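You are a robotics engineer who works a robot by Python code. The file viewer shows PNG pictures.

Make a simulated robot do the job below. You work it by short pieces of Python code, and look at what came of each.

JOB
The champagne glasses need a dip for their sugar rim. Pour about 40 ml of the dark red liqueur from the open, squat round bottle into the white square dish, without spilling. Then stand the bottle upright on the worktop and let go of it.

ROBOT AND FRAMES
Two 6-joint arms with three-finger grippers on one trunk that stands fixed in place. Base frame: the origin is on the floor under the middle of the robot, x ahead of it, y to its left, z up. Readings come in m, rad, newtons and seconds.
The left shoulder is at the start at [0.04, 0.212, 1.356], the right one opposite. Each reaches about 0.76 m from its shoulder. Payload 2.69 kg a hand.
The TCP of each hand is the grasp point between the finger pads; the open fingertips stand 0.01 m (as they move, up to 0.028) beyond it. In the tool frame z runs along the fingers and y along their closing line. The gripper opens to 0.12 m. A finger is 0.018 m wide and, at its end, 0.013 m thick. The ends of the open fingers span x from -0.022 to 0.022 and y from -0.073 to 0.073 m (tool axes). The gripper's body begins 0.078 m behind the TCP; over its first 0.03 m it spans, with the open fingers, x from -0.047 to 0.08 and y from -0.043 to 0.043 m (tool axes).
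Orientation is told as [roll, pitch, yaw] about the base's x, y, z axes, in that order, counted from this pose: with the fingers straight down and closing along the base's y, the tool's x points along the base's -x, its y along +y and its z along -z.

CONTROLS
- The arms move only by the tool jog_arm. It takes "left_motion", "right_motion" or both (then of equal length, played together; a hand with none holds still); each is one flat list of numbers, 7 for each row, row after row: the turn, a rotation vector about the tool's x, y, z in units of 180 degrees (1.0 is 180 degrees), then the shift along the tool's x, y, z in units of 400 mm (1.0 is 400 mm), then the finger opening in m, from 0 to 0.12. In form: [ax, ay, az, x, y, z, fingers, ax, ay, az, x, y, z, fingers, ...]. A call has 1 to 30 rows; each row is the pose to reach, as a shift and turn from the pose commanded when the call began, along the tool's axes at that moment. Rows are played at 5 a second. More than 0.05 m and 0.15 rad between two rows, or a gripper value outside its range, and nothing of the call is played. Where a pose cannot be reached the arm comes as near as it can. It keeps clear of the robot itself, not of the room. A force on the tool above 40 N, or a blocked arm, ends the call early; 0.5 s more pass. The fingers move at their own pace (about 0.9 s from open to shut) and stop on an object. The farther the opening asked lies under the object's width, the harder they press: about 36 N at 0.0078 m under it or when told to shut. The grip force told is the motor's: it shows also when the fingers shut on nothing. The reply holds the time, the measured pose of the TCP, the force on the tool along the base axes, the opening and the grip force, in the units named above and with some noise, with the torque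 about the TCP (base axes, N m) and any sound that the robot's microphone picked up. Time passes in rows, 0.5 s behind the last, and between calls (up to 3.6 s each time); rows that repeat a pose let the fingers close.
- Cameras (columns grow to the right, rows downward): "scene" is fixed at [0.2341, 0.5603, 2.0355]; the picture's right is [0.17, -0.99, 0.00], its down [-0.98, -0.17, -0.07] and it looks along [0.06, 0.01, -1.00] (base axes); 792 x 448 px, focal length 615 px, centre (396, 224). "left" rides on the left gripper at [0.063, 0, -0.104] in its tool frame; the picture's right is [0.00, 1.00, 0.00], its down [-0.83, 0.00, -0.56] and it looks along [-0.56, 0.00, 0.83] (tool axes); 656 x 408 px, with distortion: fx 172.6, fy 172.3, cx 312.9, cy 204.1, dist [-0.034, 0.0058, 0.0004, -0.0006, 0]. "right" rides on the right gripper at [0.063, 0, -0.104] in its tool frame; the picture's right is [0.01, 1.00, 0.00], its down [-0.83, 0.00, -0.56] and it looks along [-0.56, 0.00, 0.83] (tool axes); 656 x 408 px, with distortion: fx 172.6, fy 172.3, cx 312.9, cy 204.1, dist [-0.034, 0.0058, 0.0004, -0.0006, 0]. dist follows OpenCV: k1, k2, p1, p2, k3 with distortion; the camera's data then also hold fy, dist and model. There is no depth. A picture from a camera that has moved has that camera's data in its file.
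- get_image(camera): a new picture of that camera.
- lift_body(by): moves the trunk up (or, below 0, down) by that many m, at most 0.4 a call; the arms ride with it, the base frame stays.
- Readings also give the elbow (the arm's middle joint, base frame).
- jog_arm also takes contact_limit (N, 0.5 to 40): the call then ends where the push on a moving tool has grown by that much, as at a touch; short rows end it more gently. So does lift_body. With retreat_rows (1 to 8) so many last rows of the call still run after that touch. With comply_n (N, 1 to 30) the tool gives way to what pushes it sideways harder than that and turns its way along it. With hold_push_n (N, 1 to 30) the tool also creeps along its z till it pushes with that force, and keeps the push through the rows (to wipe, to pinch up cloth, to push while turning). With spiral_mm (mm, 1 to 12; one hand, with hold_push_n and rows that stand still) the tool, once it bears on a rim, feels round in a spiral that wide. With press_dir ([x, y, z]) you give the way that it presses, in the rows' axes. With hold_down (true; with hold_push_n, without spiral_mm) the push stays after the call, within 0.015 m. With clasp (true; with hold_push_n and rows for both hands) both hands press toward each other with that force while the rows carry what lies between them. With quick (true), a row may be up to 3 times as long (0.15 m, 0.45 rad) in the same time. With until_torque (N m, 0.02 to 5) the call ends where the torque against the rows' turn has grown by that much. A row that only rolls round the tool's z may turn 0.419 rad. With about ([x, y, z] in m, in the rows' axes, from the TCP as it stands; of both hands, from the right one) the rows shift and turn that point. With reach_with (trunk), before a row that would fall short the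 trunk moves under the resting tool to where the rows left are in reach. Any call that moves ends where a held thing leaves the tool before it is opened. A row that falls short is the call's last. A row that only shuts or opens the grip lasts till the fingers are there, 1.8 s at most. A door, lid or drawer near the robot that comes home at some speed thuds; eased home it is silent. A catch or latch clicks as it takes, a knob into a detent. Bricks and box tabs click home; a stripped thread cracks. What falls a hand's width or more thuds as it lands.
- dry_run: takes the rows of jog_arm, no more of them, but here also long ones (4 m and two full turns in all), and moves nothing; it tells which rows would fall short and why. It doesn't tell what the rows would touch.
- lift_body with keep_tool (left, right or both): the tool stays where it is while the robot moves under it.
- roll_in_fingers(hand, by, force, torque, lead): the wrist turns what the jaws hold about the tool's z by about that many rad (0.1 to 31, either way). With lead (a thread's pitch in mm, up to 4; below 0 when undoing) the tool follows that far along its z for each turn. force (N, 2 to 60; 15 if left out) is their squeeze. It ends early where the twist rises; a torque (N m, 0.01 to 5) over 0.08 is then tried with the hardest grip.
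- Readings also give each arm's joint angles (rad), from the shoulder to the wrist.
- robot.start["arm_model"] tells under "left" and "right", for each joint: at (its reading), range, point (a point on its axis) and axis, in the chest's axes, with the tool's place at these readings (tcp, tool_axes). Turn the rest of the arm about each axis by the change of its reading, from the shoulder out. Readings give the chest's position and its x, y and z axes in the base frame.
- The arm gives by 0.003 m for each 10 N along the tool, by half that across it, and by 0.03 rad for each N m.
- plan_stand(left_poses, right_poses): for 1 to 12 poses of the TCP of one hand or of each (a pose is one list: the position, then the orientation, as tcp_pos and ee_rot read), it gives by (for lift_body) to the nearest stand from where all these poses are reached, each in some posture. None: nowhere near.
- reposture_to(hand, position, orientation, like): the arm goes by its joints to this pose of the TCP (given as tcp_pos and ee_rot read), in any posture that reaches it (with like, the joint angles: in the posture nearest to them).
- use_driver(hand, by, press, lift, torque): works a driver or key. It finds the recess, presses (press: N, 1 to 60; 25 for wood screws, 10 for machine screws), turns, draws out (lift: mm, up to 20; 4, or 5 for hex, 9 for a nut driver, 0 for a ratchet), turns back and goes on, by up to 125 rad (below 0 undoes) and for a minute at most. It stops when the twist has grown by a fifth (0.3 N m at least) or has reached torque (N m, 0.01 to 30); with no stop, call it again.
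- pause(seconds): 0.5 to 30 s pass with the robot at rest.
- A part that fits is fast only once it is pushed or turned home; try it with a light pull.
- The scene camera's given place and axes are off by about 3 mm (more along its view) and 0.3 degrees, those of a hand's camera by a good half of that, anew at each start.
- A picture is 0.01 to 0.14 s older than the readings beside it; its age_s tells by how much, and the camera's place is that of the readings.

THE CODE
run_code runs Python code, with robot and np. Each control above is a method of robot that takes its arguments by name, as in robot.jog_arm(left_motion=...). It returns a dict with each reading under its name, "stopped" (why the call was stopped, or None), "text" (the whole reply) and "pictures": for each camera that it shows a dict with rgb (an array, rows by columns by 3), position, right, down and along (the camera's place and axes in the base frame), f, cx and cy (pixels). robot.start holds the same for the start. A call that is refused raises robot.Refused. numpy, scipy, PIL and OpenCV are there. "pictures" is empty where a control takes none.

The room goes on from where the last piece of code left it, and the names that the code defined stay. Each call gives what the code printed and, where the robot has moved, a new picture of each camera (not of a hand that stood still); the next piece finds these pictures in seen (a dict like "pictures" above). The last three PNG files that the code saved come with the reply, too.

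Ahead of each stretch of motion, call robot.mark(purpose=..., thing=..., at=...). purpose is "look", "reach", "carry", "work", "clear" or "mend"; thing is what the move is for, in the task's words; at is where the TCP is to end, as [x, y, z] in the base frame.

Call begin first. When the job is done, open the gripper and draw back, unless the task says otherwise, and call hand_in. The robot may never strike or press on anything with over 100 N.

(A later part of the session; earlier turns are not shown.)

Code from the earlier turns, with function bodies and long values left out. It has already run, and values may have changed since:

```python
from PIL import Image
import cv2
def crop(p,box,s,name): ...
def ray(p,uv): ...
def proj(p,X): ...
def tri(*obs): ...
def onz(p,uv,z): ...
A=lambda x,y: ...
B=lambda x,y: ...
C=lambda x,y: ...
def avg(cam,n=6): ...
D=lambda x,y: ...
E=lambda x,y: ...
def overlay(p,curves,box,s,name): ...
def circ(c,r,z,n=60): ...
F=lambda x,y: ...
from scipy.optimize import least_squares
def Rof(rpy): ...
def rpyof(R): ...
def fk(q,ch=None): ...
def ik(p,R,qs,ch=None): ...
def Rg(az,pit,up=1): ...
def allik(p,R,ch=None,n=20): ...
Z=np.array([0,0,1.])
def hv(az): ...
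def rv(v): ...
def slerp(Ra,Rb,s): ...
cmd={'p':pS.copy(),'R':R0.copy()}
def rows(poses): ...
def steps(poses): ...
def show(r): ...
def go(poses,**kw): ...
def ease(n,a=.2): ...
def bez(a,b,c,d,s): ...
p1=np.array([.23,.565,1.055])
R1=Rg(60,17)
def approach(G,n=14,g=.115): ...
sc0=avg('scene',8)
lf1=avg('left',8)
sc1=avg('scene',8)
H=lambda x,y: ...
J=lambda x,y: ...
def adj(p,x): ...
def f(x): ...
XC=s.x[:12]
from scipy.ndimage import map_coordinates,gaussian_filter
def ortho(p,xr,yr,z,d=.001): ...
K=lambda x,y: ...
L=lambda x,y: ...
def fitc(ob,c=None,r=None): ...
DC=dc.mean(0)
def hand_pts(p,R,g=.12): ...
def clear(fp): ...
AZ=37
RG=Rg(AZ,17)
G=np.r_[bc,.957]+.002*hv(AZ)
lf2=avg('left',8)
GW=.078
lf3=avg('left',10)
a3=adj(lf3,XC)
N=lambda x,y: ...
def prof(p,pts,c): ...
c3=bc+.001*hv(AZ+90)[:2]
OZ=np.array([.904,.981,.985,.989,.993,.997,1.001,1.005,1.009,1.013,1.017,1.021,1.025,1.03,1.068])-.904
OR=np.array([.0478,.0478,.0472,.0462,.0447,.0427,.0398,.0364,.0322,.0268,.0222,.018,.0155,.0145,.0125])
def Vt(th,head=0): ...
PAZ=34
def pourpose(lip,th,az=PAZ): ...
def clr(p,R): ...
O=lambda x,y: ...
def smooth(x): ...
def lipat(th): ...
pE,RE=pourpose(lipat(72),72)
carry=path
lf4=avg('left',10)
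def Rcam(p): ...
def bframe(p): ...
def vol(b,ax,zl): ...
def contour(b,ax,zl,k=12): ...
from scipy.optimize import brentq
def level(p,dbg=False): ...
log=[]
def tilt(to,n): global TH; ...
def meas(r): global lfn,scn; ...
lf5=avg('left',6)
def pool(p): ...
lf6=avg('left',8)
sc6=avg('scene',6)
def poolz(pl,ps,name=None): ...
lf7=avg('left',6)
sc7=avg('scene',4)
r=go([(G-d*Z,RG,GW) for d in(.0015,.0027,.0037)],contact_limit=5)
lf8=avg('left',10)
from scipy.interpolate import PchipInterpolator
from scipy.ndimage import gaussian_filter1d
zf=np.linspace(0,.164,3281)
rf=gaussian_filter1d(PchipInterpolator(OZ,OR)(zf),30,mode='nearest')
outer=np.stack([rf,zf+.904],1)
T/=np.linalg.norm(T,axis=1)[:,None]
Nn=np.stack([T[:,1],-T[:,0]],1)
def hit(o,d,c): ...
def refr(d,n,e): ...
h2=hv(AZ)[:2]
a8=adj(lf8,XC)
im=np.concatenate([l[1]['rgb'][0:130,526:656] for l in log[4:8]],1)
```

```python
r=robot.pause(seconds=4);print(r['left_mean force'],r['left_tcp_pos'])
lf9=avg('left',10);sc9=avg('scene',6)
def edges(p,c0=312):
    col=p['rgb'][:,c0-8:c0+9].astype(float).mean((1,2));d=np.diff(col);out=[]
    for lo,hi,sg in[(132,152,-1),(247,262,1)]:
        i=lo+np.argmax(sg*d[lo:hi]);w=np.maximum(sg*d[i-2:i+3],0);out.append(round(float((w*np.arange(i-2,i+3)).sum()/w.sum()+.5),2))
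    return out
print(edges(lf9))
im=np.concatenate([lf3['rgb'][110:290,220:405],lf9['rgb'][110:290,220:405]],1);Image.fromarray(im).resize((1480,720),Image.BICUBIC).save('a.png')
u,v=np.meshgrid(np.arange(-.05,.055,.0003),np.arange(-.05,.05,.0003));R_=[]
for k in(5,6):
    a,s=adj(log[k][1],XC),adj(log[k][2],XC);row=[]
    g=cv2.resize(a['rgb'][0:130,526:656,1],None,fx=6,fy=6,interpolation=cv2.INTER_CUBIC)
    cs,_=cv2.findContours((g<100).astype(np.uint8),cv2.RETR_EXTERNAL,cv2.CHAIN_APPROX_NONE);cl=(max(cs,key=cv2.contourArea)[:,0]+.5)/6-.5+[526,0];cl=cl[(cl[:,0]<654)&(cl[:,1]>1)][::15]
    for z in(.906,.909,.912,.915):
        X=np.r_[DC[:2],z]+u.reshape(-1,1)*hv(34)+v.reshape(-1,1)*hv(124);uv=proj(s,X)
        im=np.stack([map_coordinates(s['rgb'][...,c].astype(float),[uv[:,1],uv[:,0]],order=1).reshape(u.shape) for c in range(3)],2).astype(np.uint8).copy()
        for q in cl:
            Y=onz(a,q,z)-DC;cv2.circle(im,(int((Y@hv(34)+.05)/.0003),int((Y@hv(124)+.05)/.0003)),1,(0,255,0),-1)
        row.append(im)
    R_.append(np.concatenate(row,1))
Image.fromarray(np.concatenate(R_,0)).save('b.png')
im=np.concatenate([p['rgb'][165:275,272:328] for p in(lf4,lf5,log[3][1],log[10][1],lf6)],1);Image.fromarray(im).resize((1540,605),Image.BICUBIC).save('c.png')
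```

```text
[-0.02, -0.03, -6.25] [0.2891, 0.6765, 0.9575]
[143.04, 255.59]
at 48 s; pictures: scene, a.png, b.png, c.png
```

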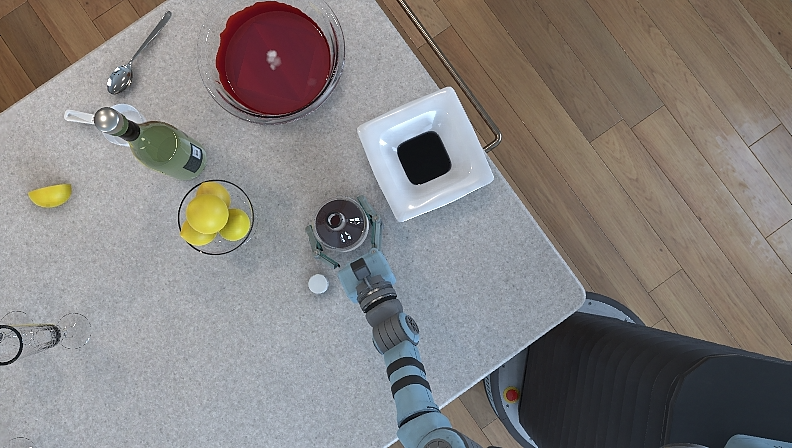

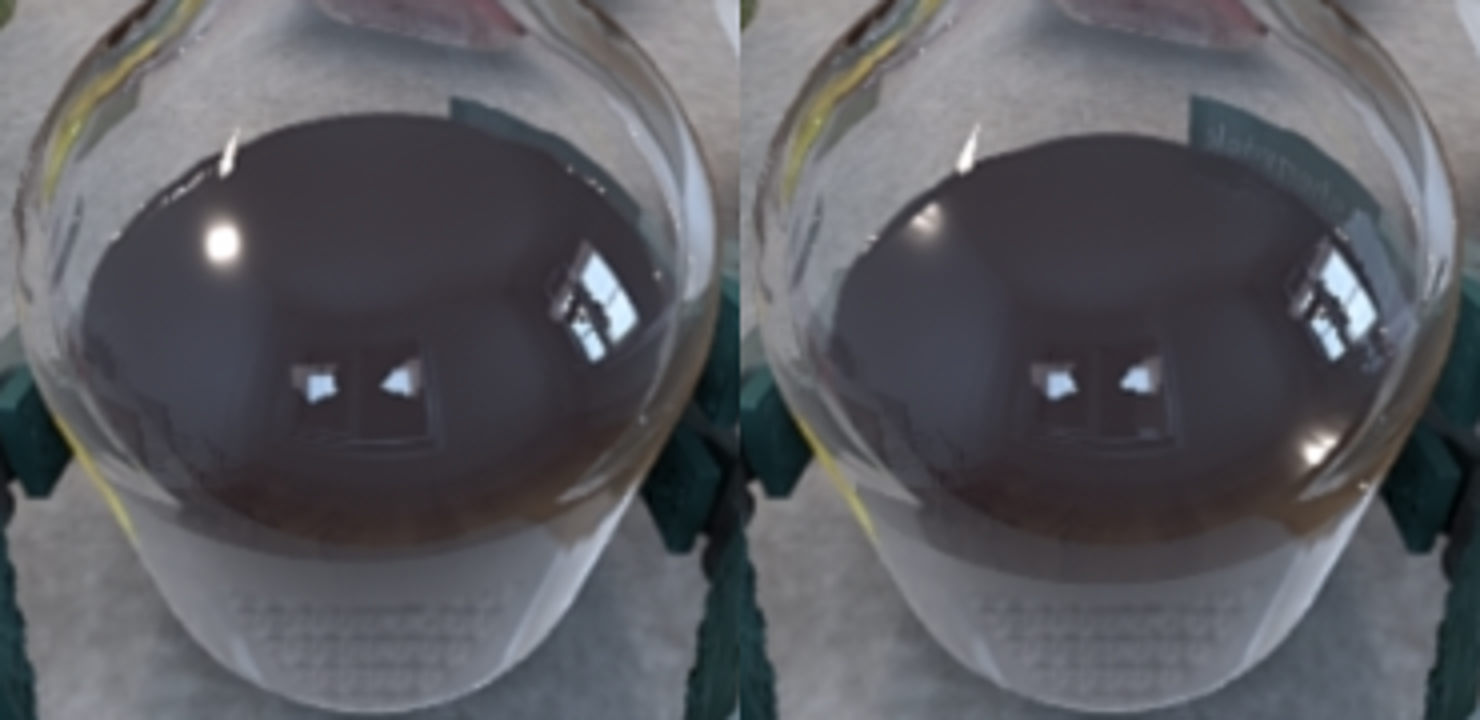

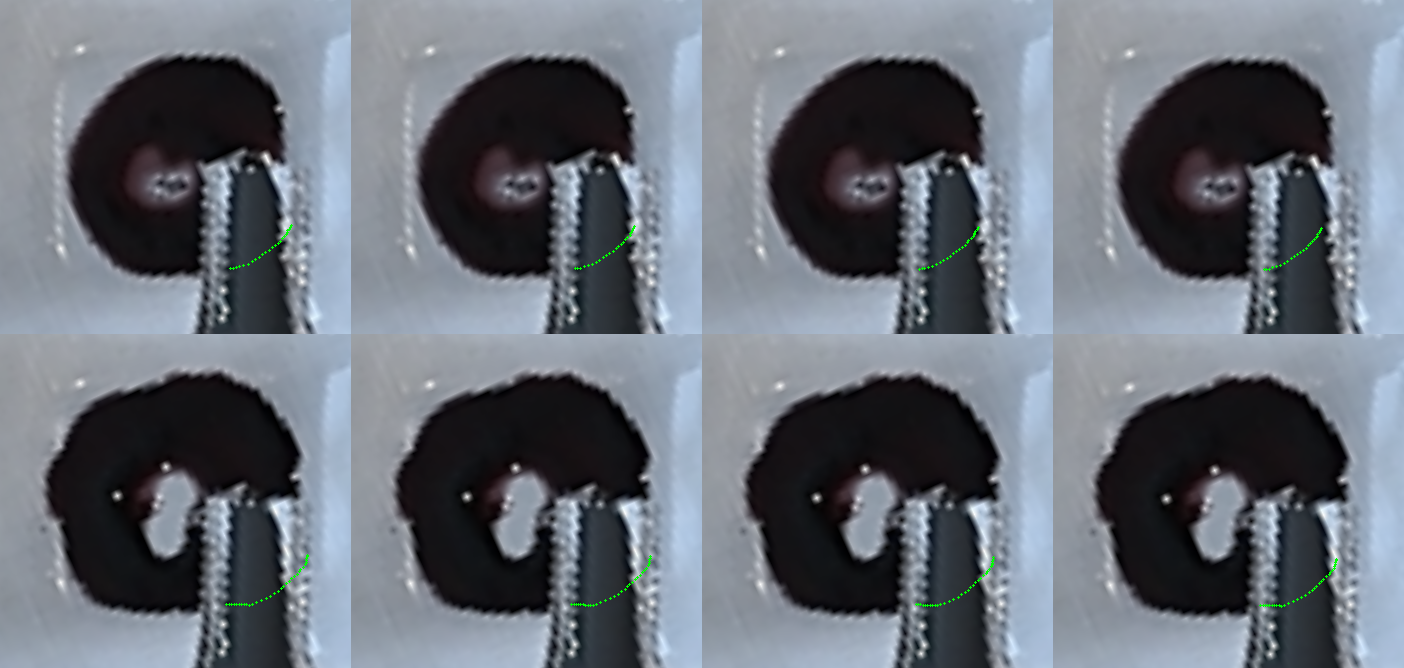

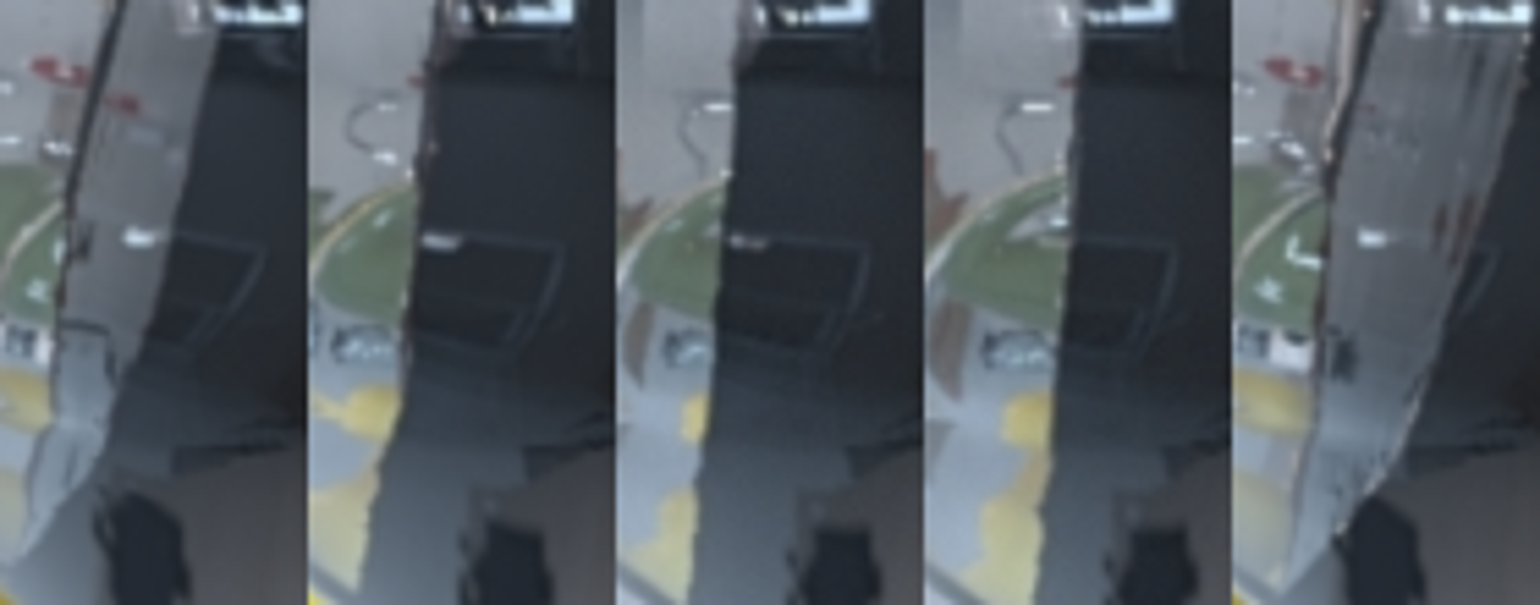

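```python
tt=np.array([20.9,21.6,22.3,23.0,23.7,27.3,28.3,28.9,29.5,30.1]);VV=np.array([444.9,439,434,431,429,423,415.9,413.9,412.9,405.8])
def headof(V,th):return 6.0+(V-429)/10.05+(th-81.86)*1.76
def sim(x,V,t0,t1,thf):
    ts=np.arange(t0,t1+.01,.02);o=[]
    for t in ts:o.append(V);V-=.02*x[0]*max(headof(V,thf(t))-x[1],0)**x[2]
    return ts,np.array(o)
thf=lambda t:np.interp(t,[19.9,20.9,27.6,28.2,30.5,30.8,31.6],[79.23,81.86,81.86,82.9,82.9,80.9,72])
for n in(1.5,2):
    s=least_squares(lambda x:np.interp(tt,*sim([x[0],x[1],n],x[2],19.6,31.6,thf))-VV,[1.5,4.8,448]);FX=[s.x[0],s.x[1],n]
    Vend=sim(FX,s.x[2],19.6,31.6,thf)[1][-1];print(n,s.x,s.fun.round(1),Vend,(s.x[2]-Vend)*.872)
    for th in(83.0,83.2,83.4):
        ts,o=sim(FX,Vend,0,8,lambda t:th);print(th,((Vend-np.interp([1,2,3,4,8],ts,o))*.872).round(1))
cmd['p'],cmd['R']=G-.0007*Z,RG.copy()
def carrypath(TT,n):
    pE_,_=pourpose(lipat(TT),TT);out=[]
    for i in range(1,n+1):
        t=i/n;s=smooth(t/.88);u=smooth((t-.13)/.87);az=AZ+(PAZ-AZ)*s
        out.append((bez(G,G+.095*Z,pE_+.02*Z-.03*hv(-17),pE_,s),rv(hv(az)*np.radians(TT*u))@Rg(az,17),GW))
    return out
up2=carrypath(78,26);print(steps(up2),np.min([np.r_[clr(p,R)[0][0],clr(p,R)[1][0]] for p,R,g in up2],0),robot.dry_run(left_motion=rows(up2))['text'])
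def poolarea(p):
    g=p['rgb'][122:192,392:460,1].astype(float);b=sc0['rgb'][122:192,392:460,1].astype(float);return int((g<.55*b).sum())
print(poolarea(sc7),poolarea(sc9))
```

```text
1.5 [  1.8113   4.3734 448.6702] [ 0.4 -0.   0.3 -0.2 -1.  -2.5  1.4  0.  -1.6  3.3] 407.7059667529126 35.72083407536448
83.0 [2.5 4.4 5.8 6.9 9.6]
83.2 [ 3.4  5.8  7.6  9.  12.2]
83.4 [ 4.3  7.4  9.6 11.2 14.9]
2 [  0.7473   3.7856 448.7612] [ 0.4 -0.1  0.3 -0.2 -0.9 -2.6  1.3  0.  -1.6  3.4] 407.77808578463896 35.737254606632575
83.0 [ 2.5  4.4  5.9  7.1 10.3]
83.2 [ 3.3  5.8  7.7  9.1 12.8]
83.4 [ 4.3  7.3  9.5 11.3 15.4]
(np.float64(0.010242956917119815), 0.09024754005300731) [0.0314 0.0094] every row is in reach
2035 2034
at 48 s; pictures: scene
```

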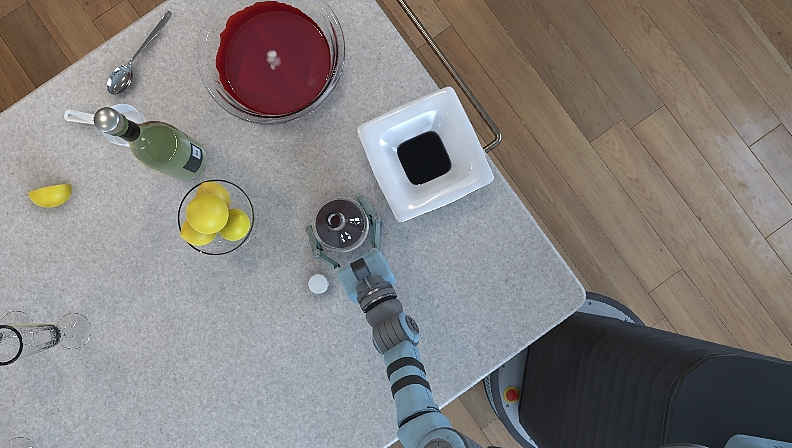

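```python
robot.mark(purpose='mend',thing='top up the short pour in the white square dish',at=pourpose(lipat(83.1),83.1)[0].tolist())
r=go(up2);assert r['stopped'] is None
TH=78.;m0=meas(r)
m=meas(tilt(83.1,6));tA=m['t'];thA=m['tilt']
def added(T):
    f_=lambda t:np.interp(t,[tA-1.2,tA-.45,tA-.25,tA,tA+T+.35,tA+T+.7],[78,thA-1.3,thA-.4,thA,thA,thA-2]);return (Vend-sim(FX,Vend,tA-1.2,tA+T+1,f_)[1][-1])*.872
Ts=np.arange(0,3.01,.1);T_=Ts[np.argmin([abs(added(T)-5.2) for T in Ts])];print('hold',T_,added(T_))
if T_>=.3:m=meas(robot.pause(seconds=float(max(.5,T_-.1))))
robot.mark(purpose='work',thing='tip the bottle back to end the pour',at=pE.tolist())
m=meas(tilt(72,6))
im=np.concatenate([p['rgb'][120:195,390:465] for p in[sc6]+[l[2] for l in log[-3:]]],1);Image.fromarray(im).resize((1500,375),Image.BICUBIC).save('a.png')
im=np.concatenate([p['rgb'][0:220,490:656] for p in(lf6,lfn)],1);Image.fromarray(im).resize((996,660),Image.BICUBIC).save('b.png')
```

```text
clock: 53.3
left_tcp_pos: [0.365, 0.6581, 1.0356]
left_ee_rot: [-1.503, 0.204, 2.468]
left_force: [1.0, 0.2, -7.3]
left_ft_torque: [0.02, 0.03, 0.0]
left_grip_width: 0.0935
left_finger_force: 35.9
left_joint angles: [-0.253, 0.836, 0.0, 1.358, -1.018, -0.763, -2.431]
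left_elbow: [0.0162, 0.4303, 1.1586]

err [-0.      0.0005 -0.0006] [-0.0068  0.0005 -0.0003] [0.0009, 0.003, 1.3574]
{'V': 403.5, 'head': -3.82, 'tilt': 77.81, 'score': 0.245, 'out': 44.3, 'pool': 1731.0, 't': 53.3} None []
{'V': 402.8, 'head': 5.41, 'tilt': 83.0, 'score': 0.312, 'out': 45.0, 'pool': 1738.0, 't': 54.6} None []
hold 1.9000000000000001 5.217928355166438
{'V': 399.7, 'head': 5.01, 'tilt': 82.95, 'score': 0.305, 'out': 48.1, 'pool': 1641.0, 't': 56.5} [-0.16, 0.0, -6.7] []
{'V': 401.7, 'head': -14.19, 'tilt': 72.33, 'score': 0.284, 'out': 46.1, 'pool': 1817.0, 't': 58.0} None []
at 58 s; pictures: scene, left, a.png, b.png
```

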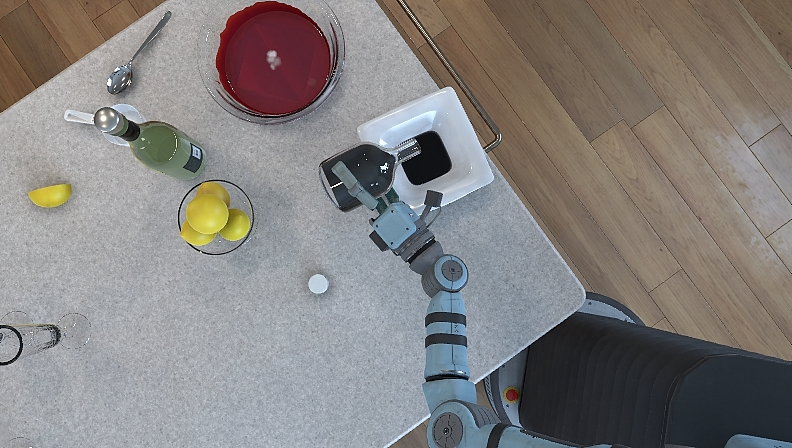

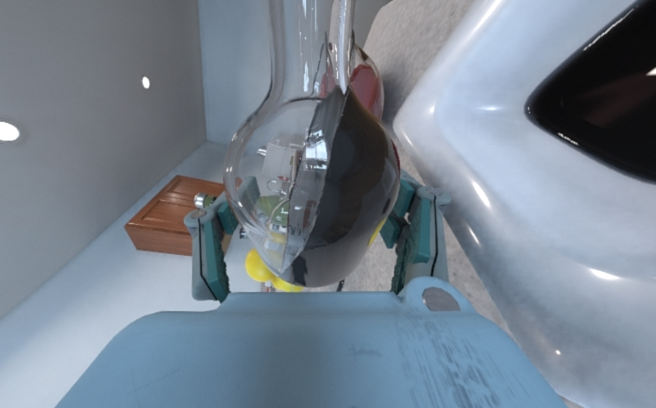

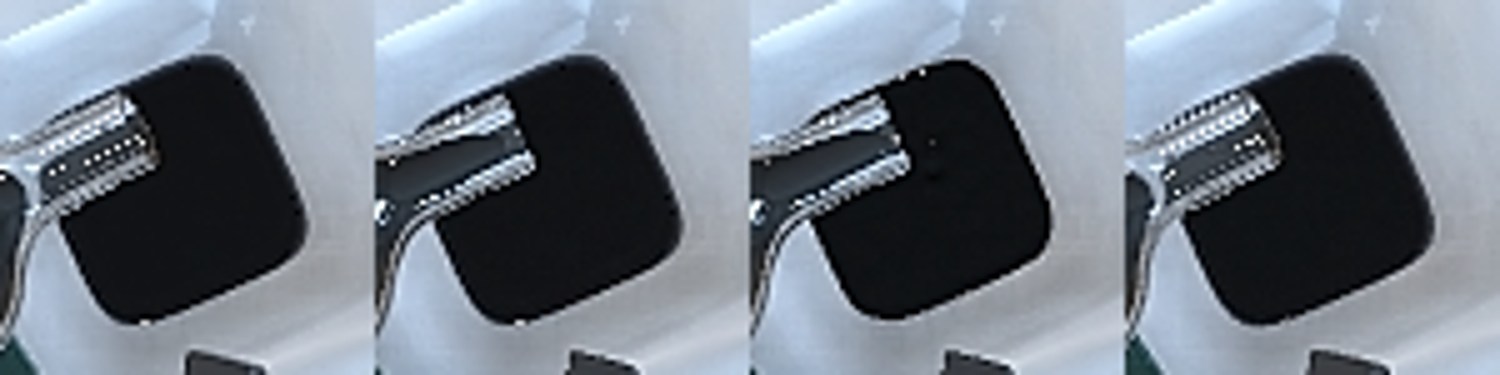

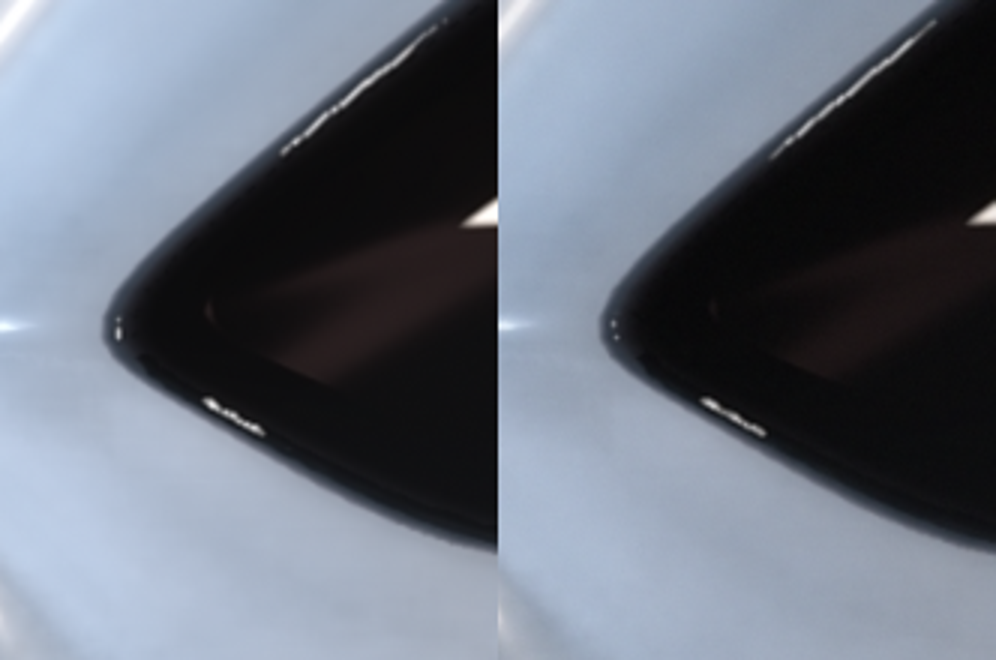

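```python
back=carry[::-1][1:]+[(G,RG,GW)]
back=[(p-.0015*Z*smooth((i-15)/10),R,g) for i,(p,R,g) in enumerate(back)]+[(G-.002*Z,RG,GW)]
robot.mark(purpose='carry',thing='open, squat round bottle',at=back[-1][0].tolist())
r=go(back)
lf10=avg('left',6);sc10=avg('scene',4);print(edges(lf10),poolarea(sc10))
crop(sc10,(280,70,520,310),4,'b.png')
```

```text
clock: 63.6
left_tcp_pos: [0.2889, 0.6765, 0.9564]
left_ee_rot: [-0.002, 1.273, -2.499]
left_force: [1.3, 0.9, -4.9]
left_ft_torque: [0.1, -0.12, 0.06]
left_grip_width: 0.0935
left_finger_force: 35.9
left_joint angles: [-0.501, 0.922, 0.0, 1.117, -1.578, -0.45, -0.281]
left_elbow: [-0.0219, 0.4433, 1.1869]

err [0.001  0.0005 0.0014] [-0.0002  0.0012 -0.0013] [0.001, 0.0003, 1.356]
[143.14, 256.16] 2080
at 64 s; pictures: scene, left, b.png
```

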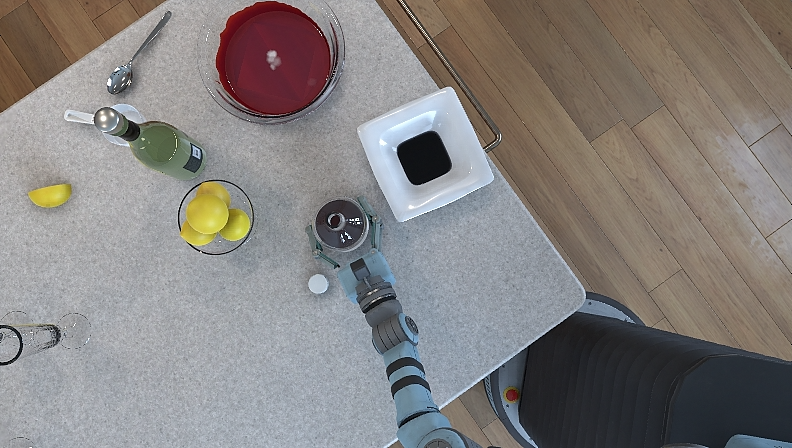

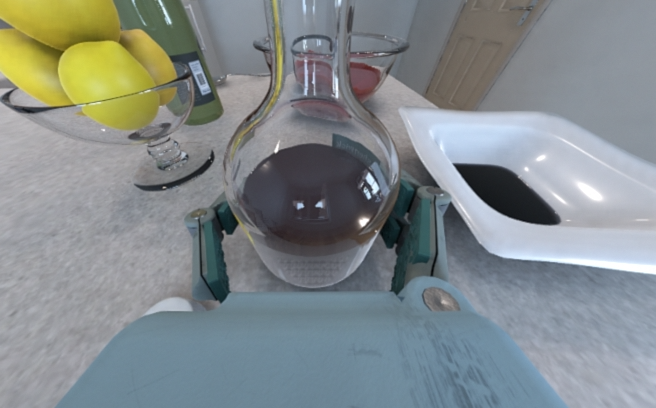

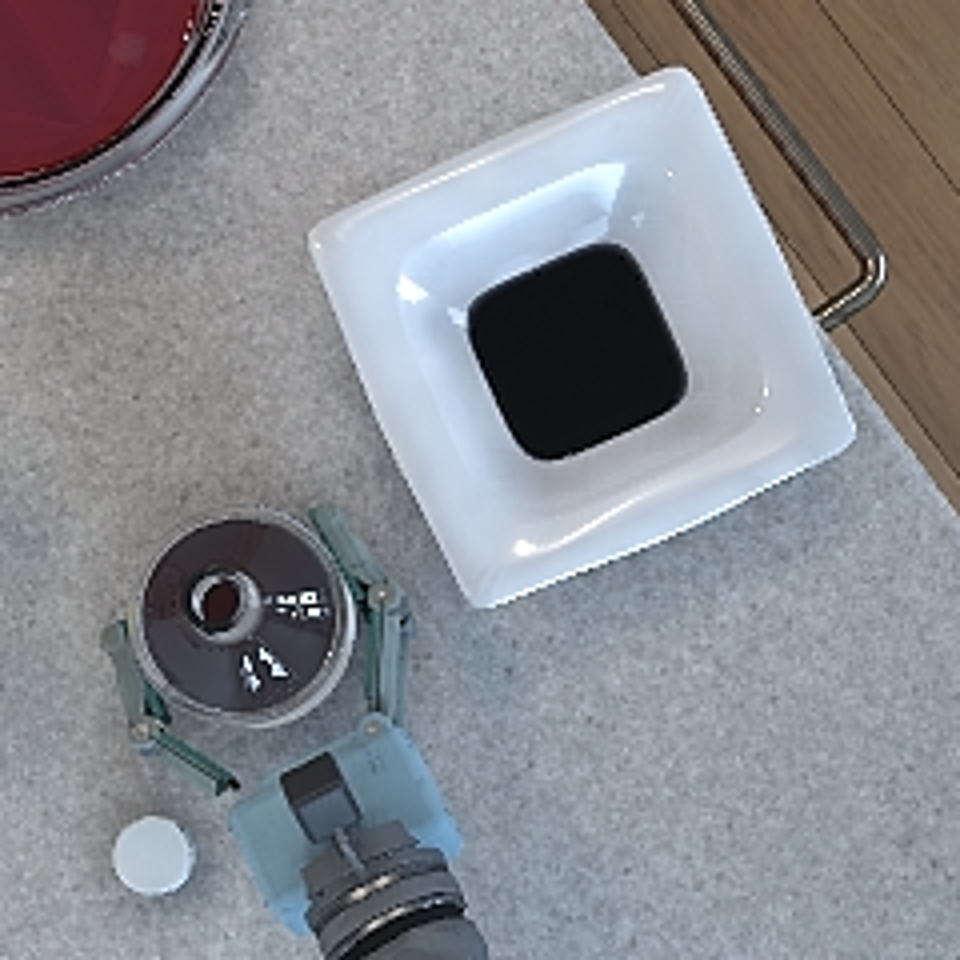

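```python
Gd=G-.003*Z
out=[(bez(p1,p1+np.array([-.005,.04,-.03]),G-.06*RG[:,2]+.004*Z,Gd,1-s),slerp(R1,RG,min(1,(1-s)/.85)),.114) for s in ease(12,.3)]
path=[(Gd,RG,GW),(Gd,RG,.114)]+out
print(steps(path))
robot.mark(purpose='clear',thing='open, squat round bottle',at=p1.tolist())
r=go(path)
lfE=avg('left',8);scE=avg('scene',6)
im=np.concatenate([p['rgb'][70:310,280:520] for p in(sc1,scE)],1);Image.fromarray(im).resize((1440,720),Image.BICUBIC).save('a.png')
im=np.concatenate([p['rgb'][90:235,260:360] for p in(lf1,lfE)],1);Image.fromarray(im).resize((1200,870),Image.BICUBIC).save('b.png')
Image.fromarray(np.clip(np.abs(scE['rgb'].astype(int)-sc1['rgb'])*3,0,255).astype(np.uint8)).save('c.png')
```

```text
(np.float64(0.020334853826258638), 0.055926185009725495)
clock: 67.1
left_tcp_pos: [0.2297, 0.5651, 1.0571]
left_ee_rot: [-0.001, 1.274, -2.094]
left_force: [0.7, -0.2, -0.2]
left_ft_torque: [-0.02, 0.0, -0.01]
left_grip_width: 0.1143
left_finger_force: 0.0
left_joint angles: [-0.953, 1.196, 0.0, 2.166, -0.534, -1.531, -0.965]
left_elbow: [-0.0337, 0.4852, 1.2729]

err [-0.0003  0.0001  0.0021] [0.0001 0.0003 0.0014] [0.0001, -0.0004, 1.3562]
at 67 s; pictures: scene, left, a.png, b.png, c.png
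```

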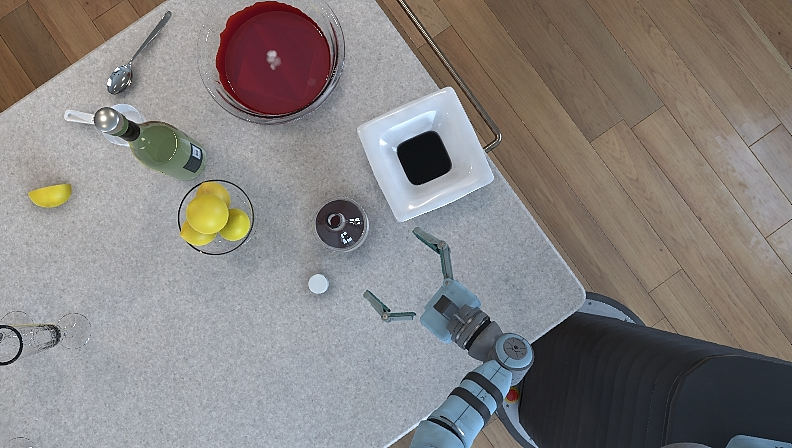

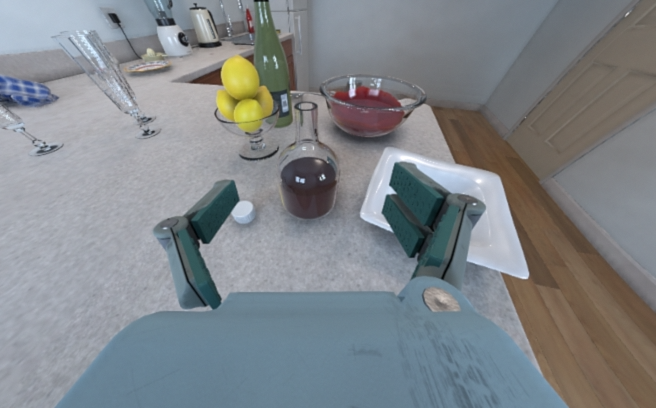

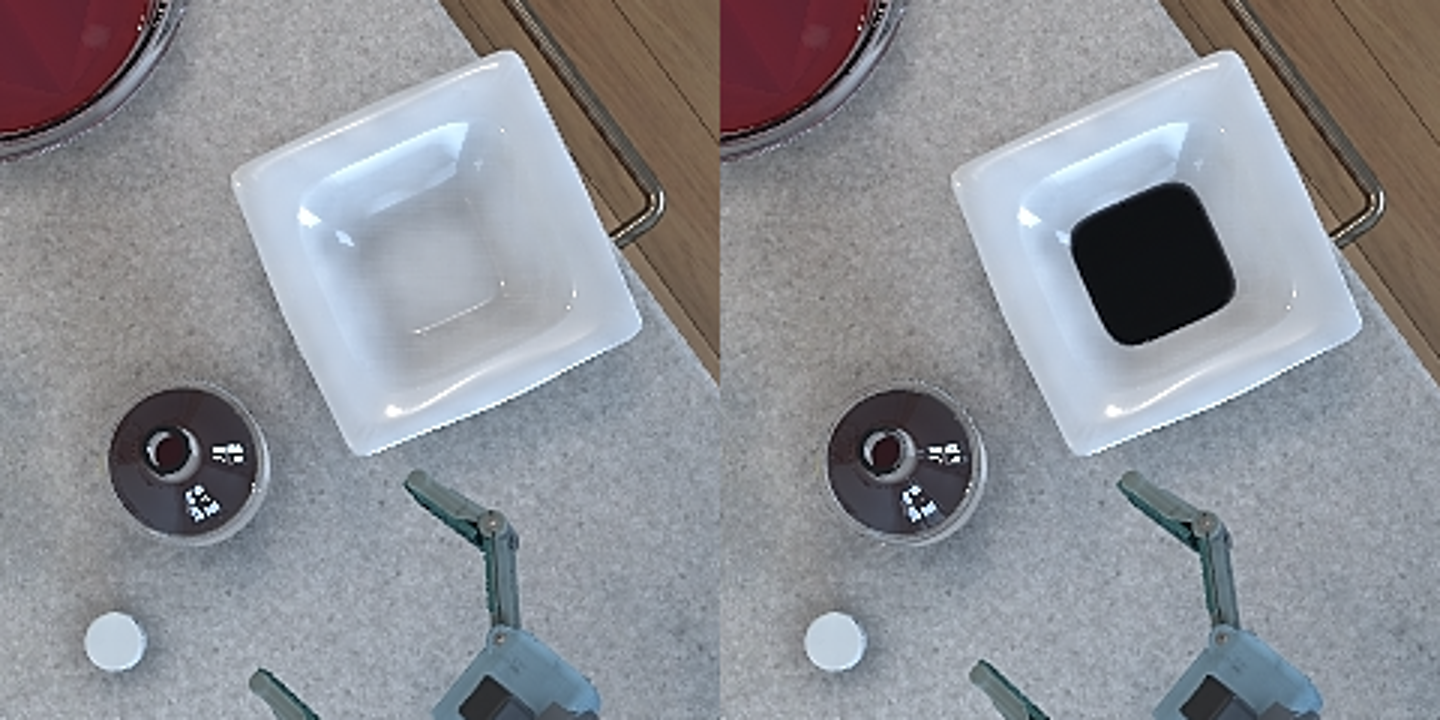

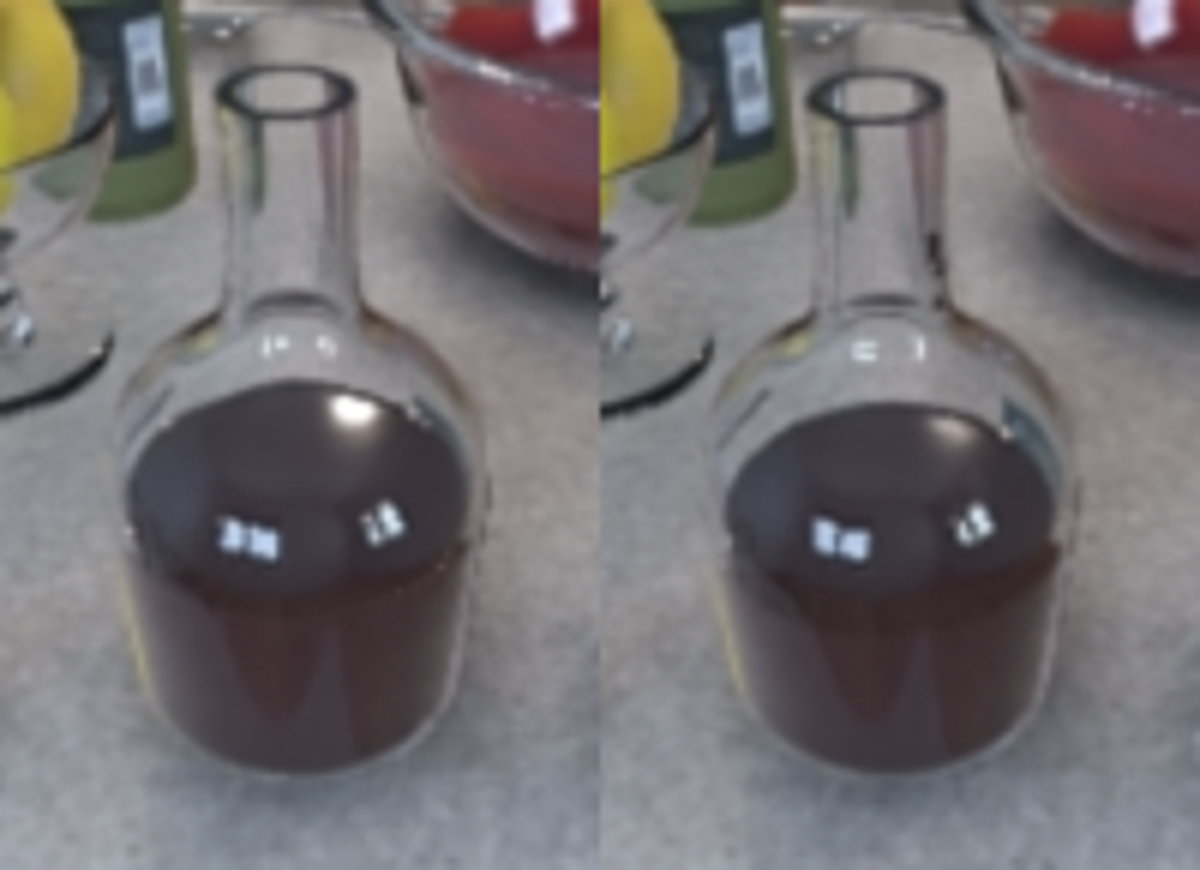

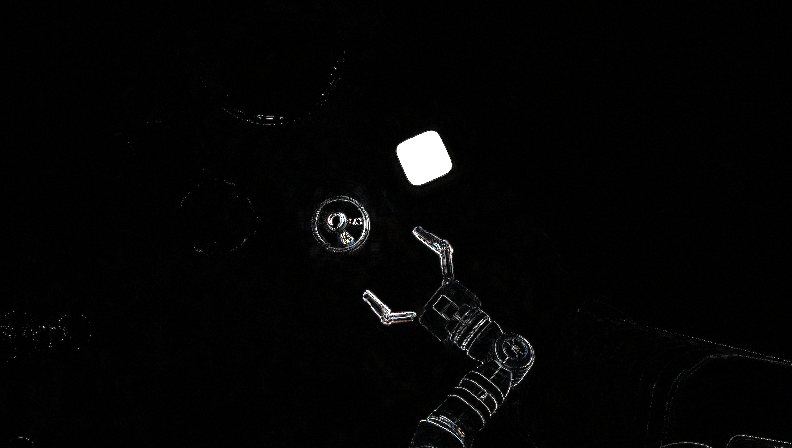

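Request:
hand_in()

```text
Handed in.
```

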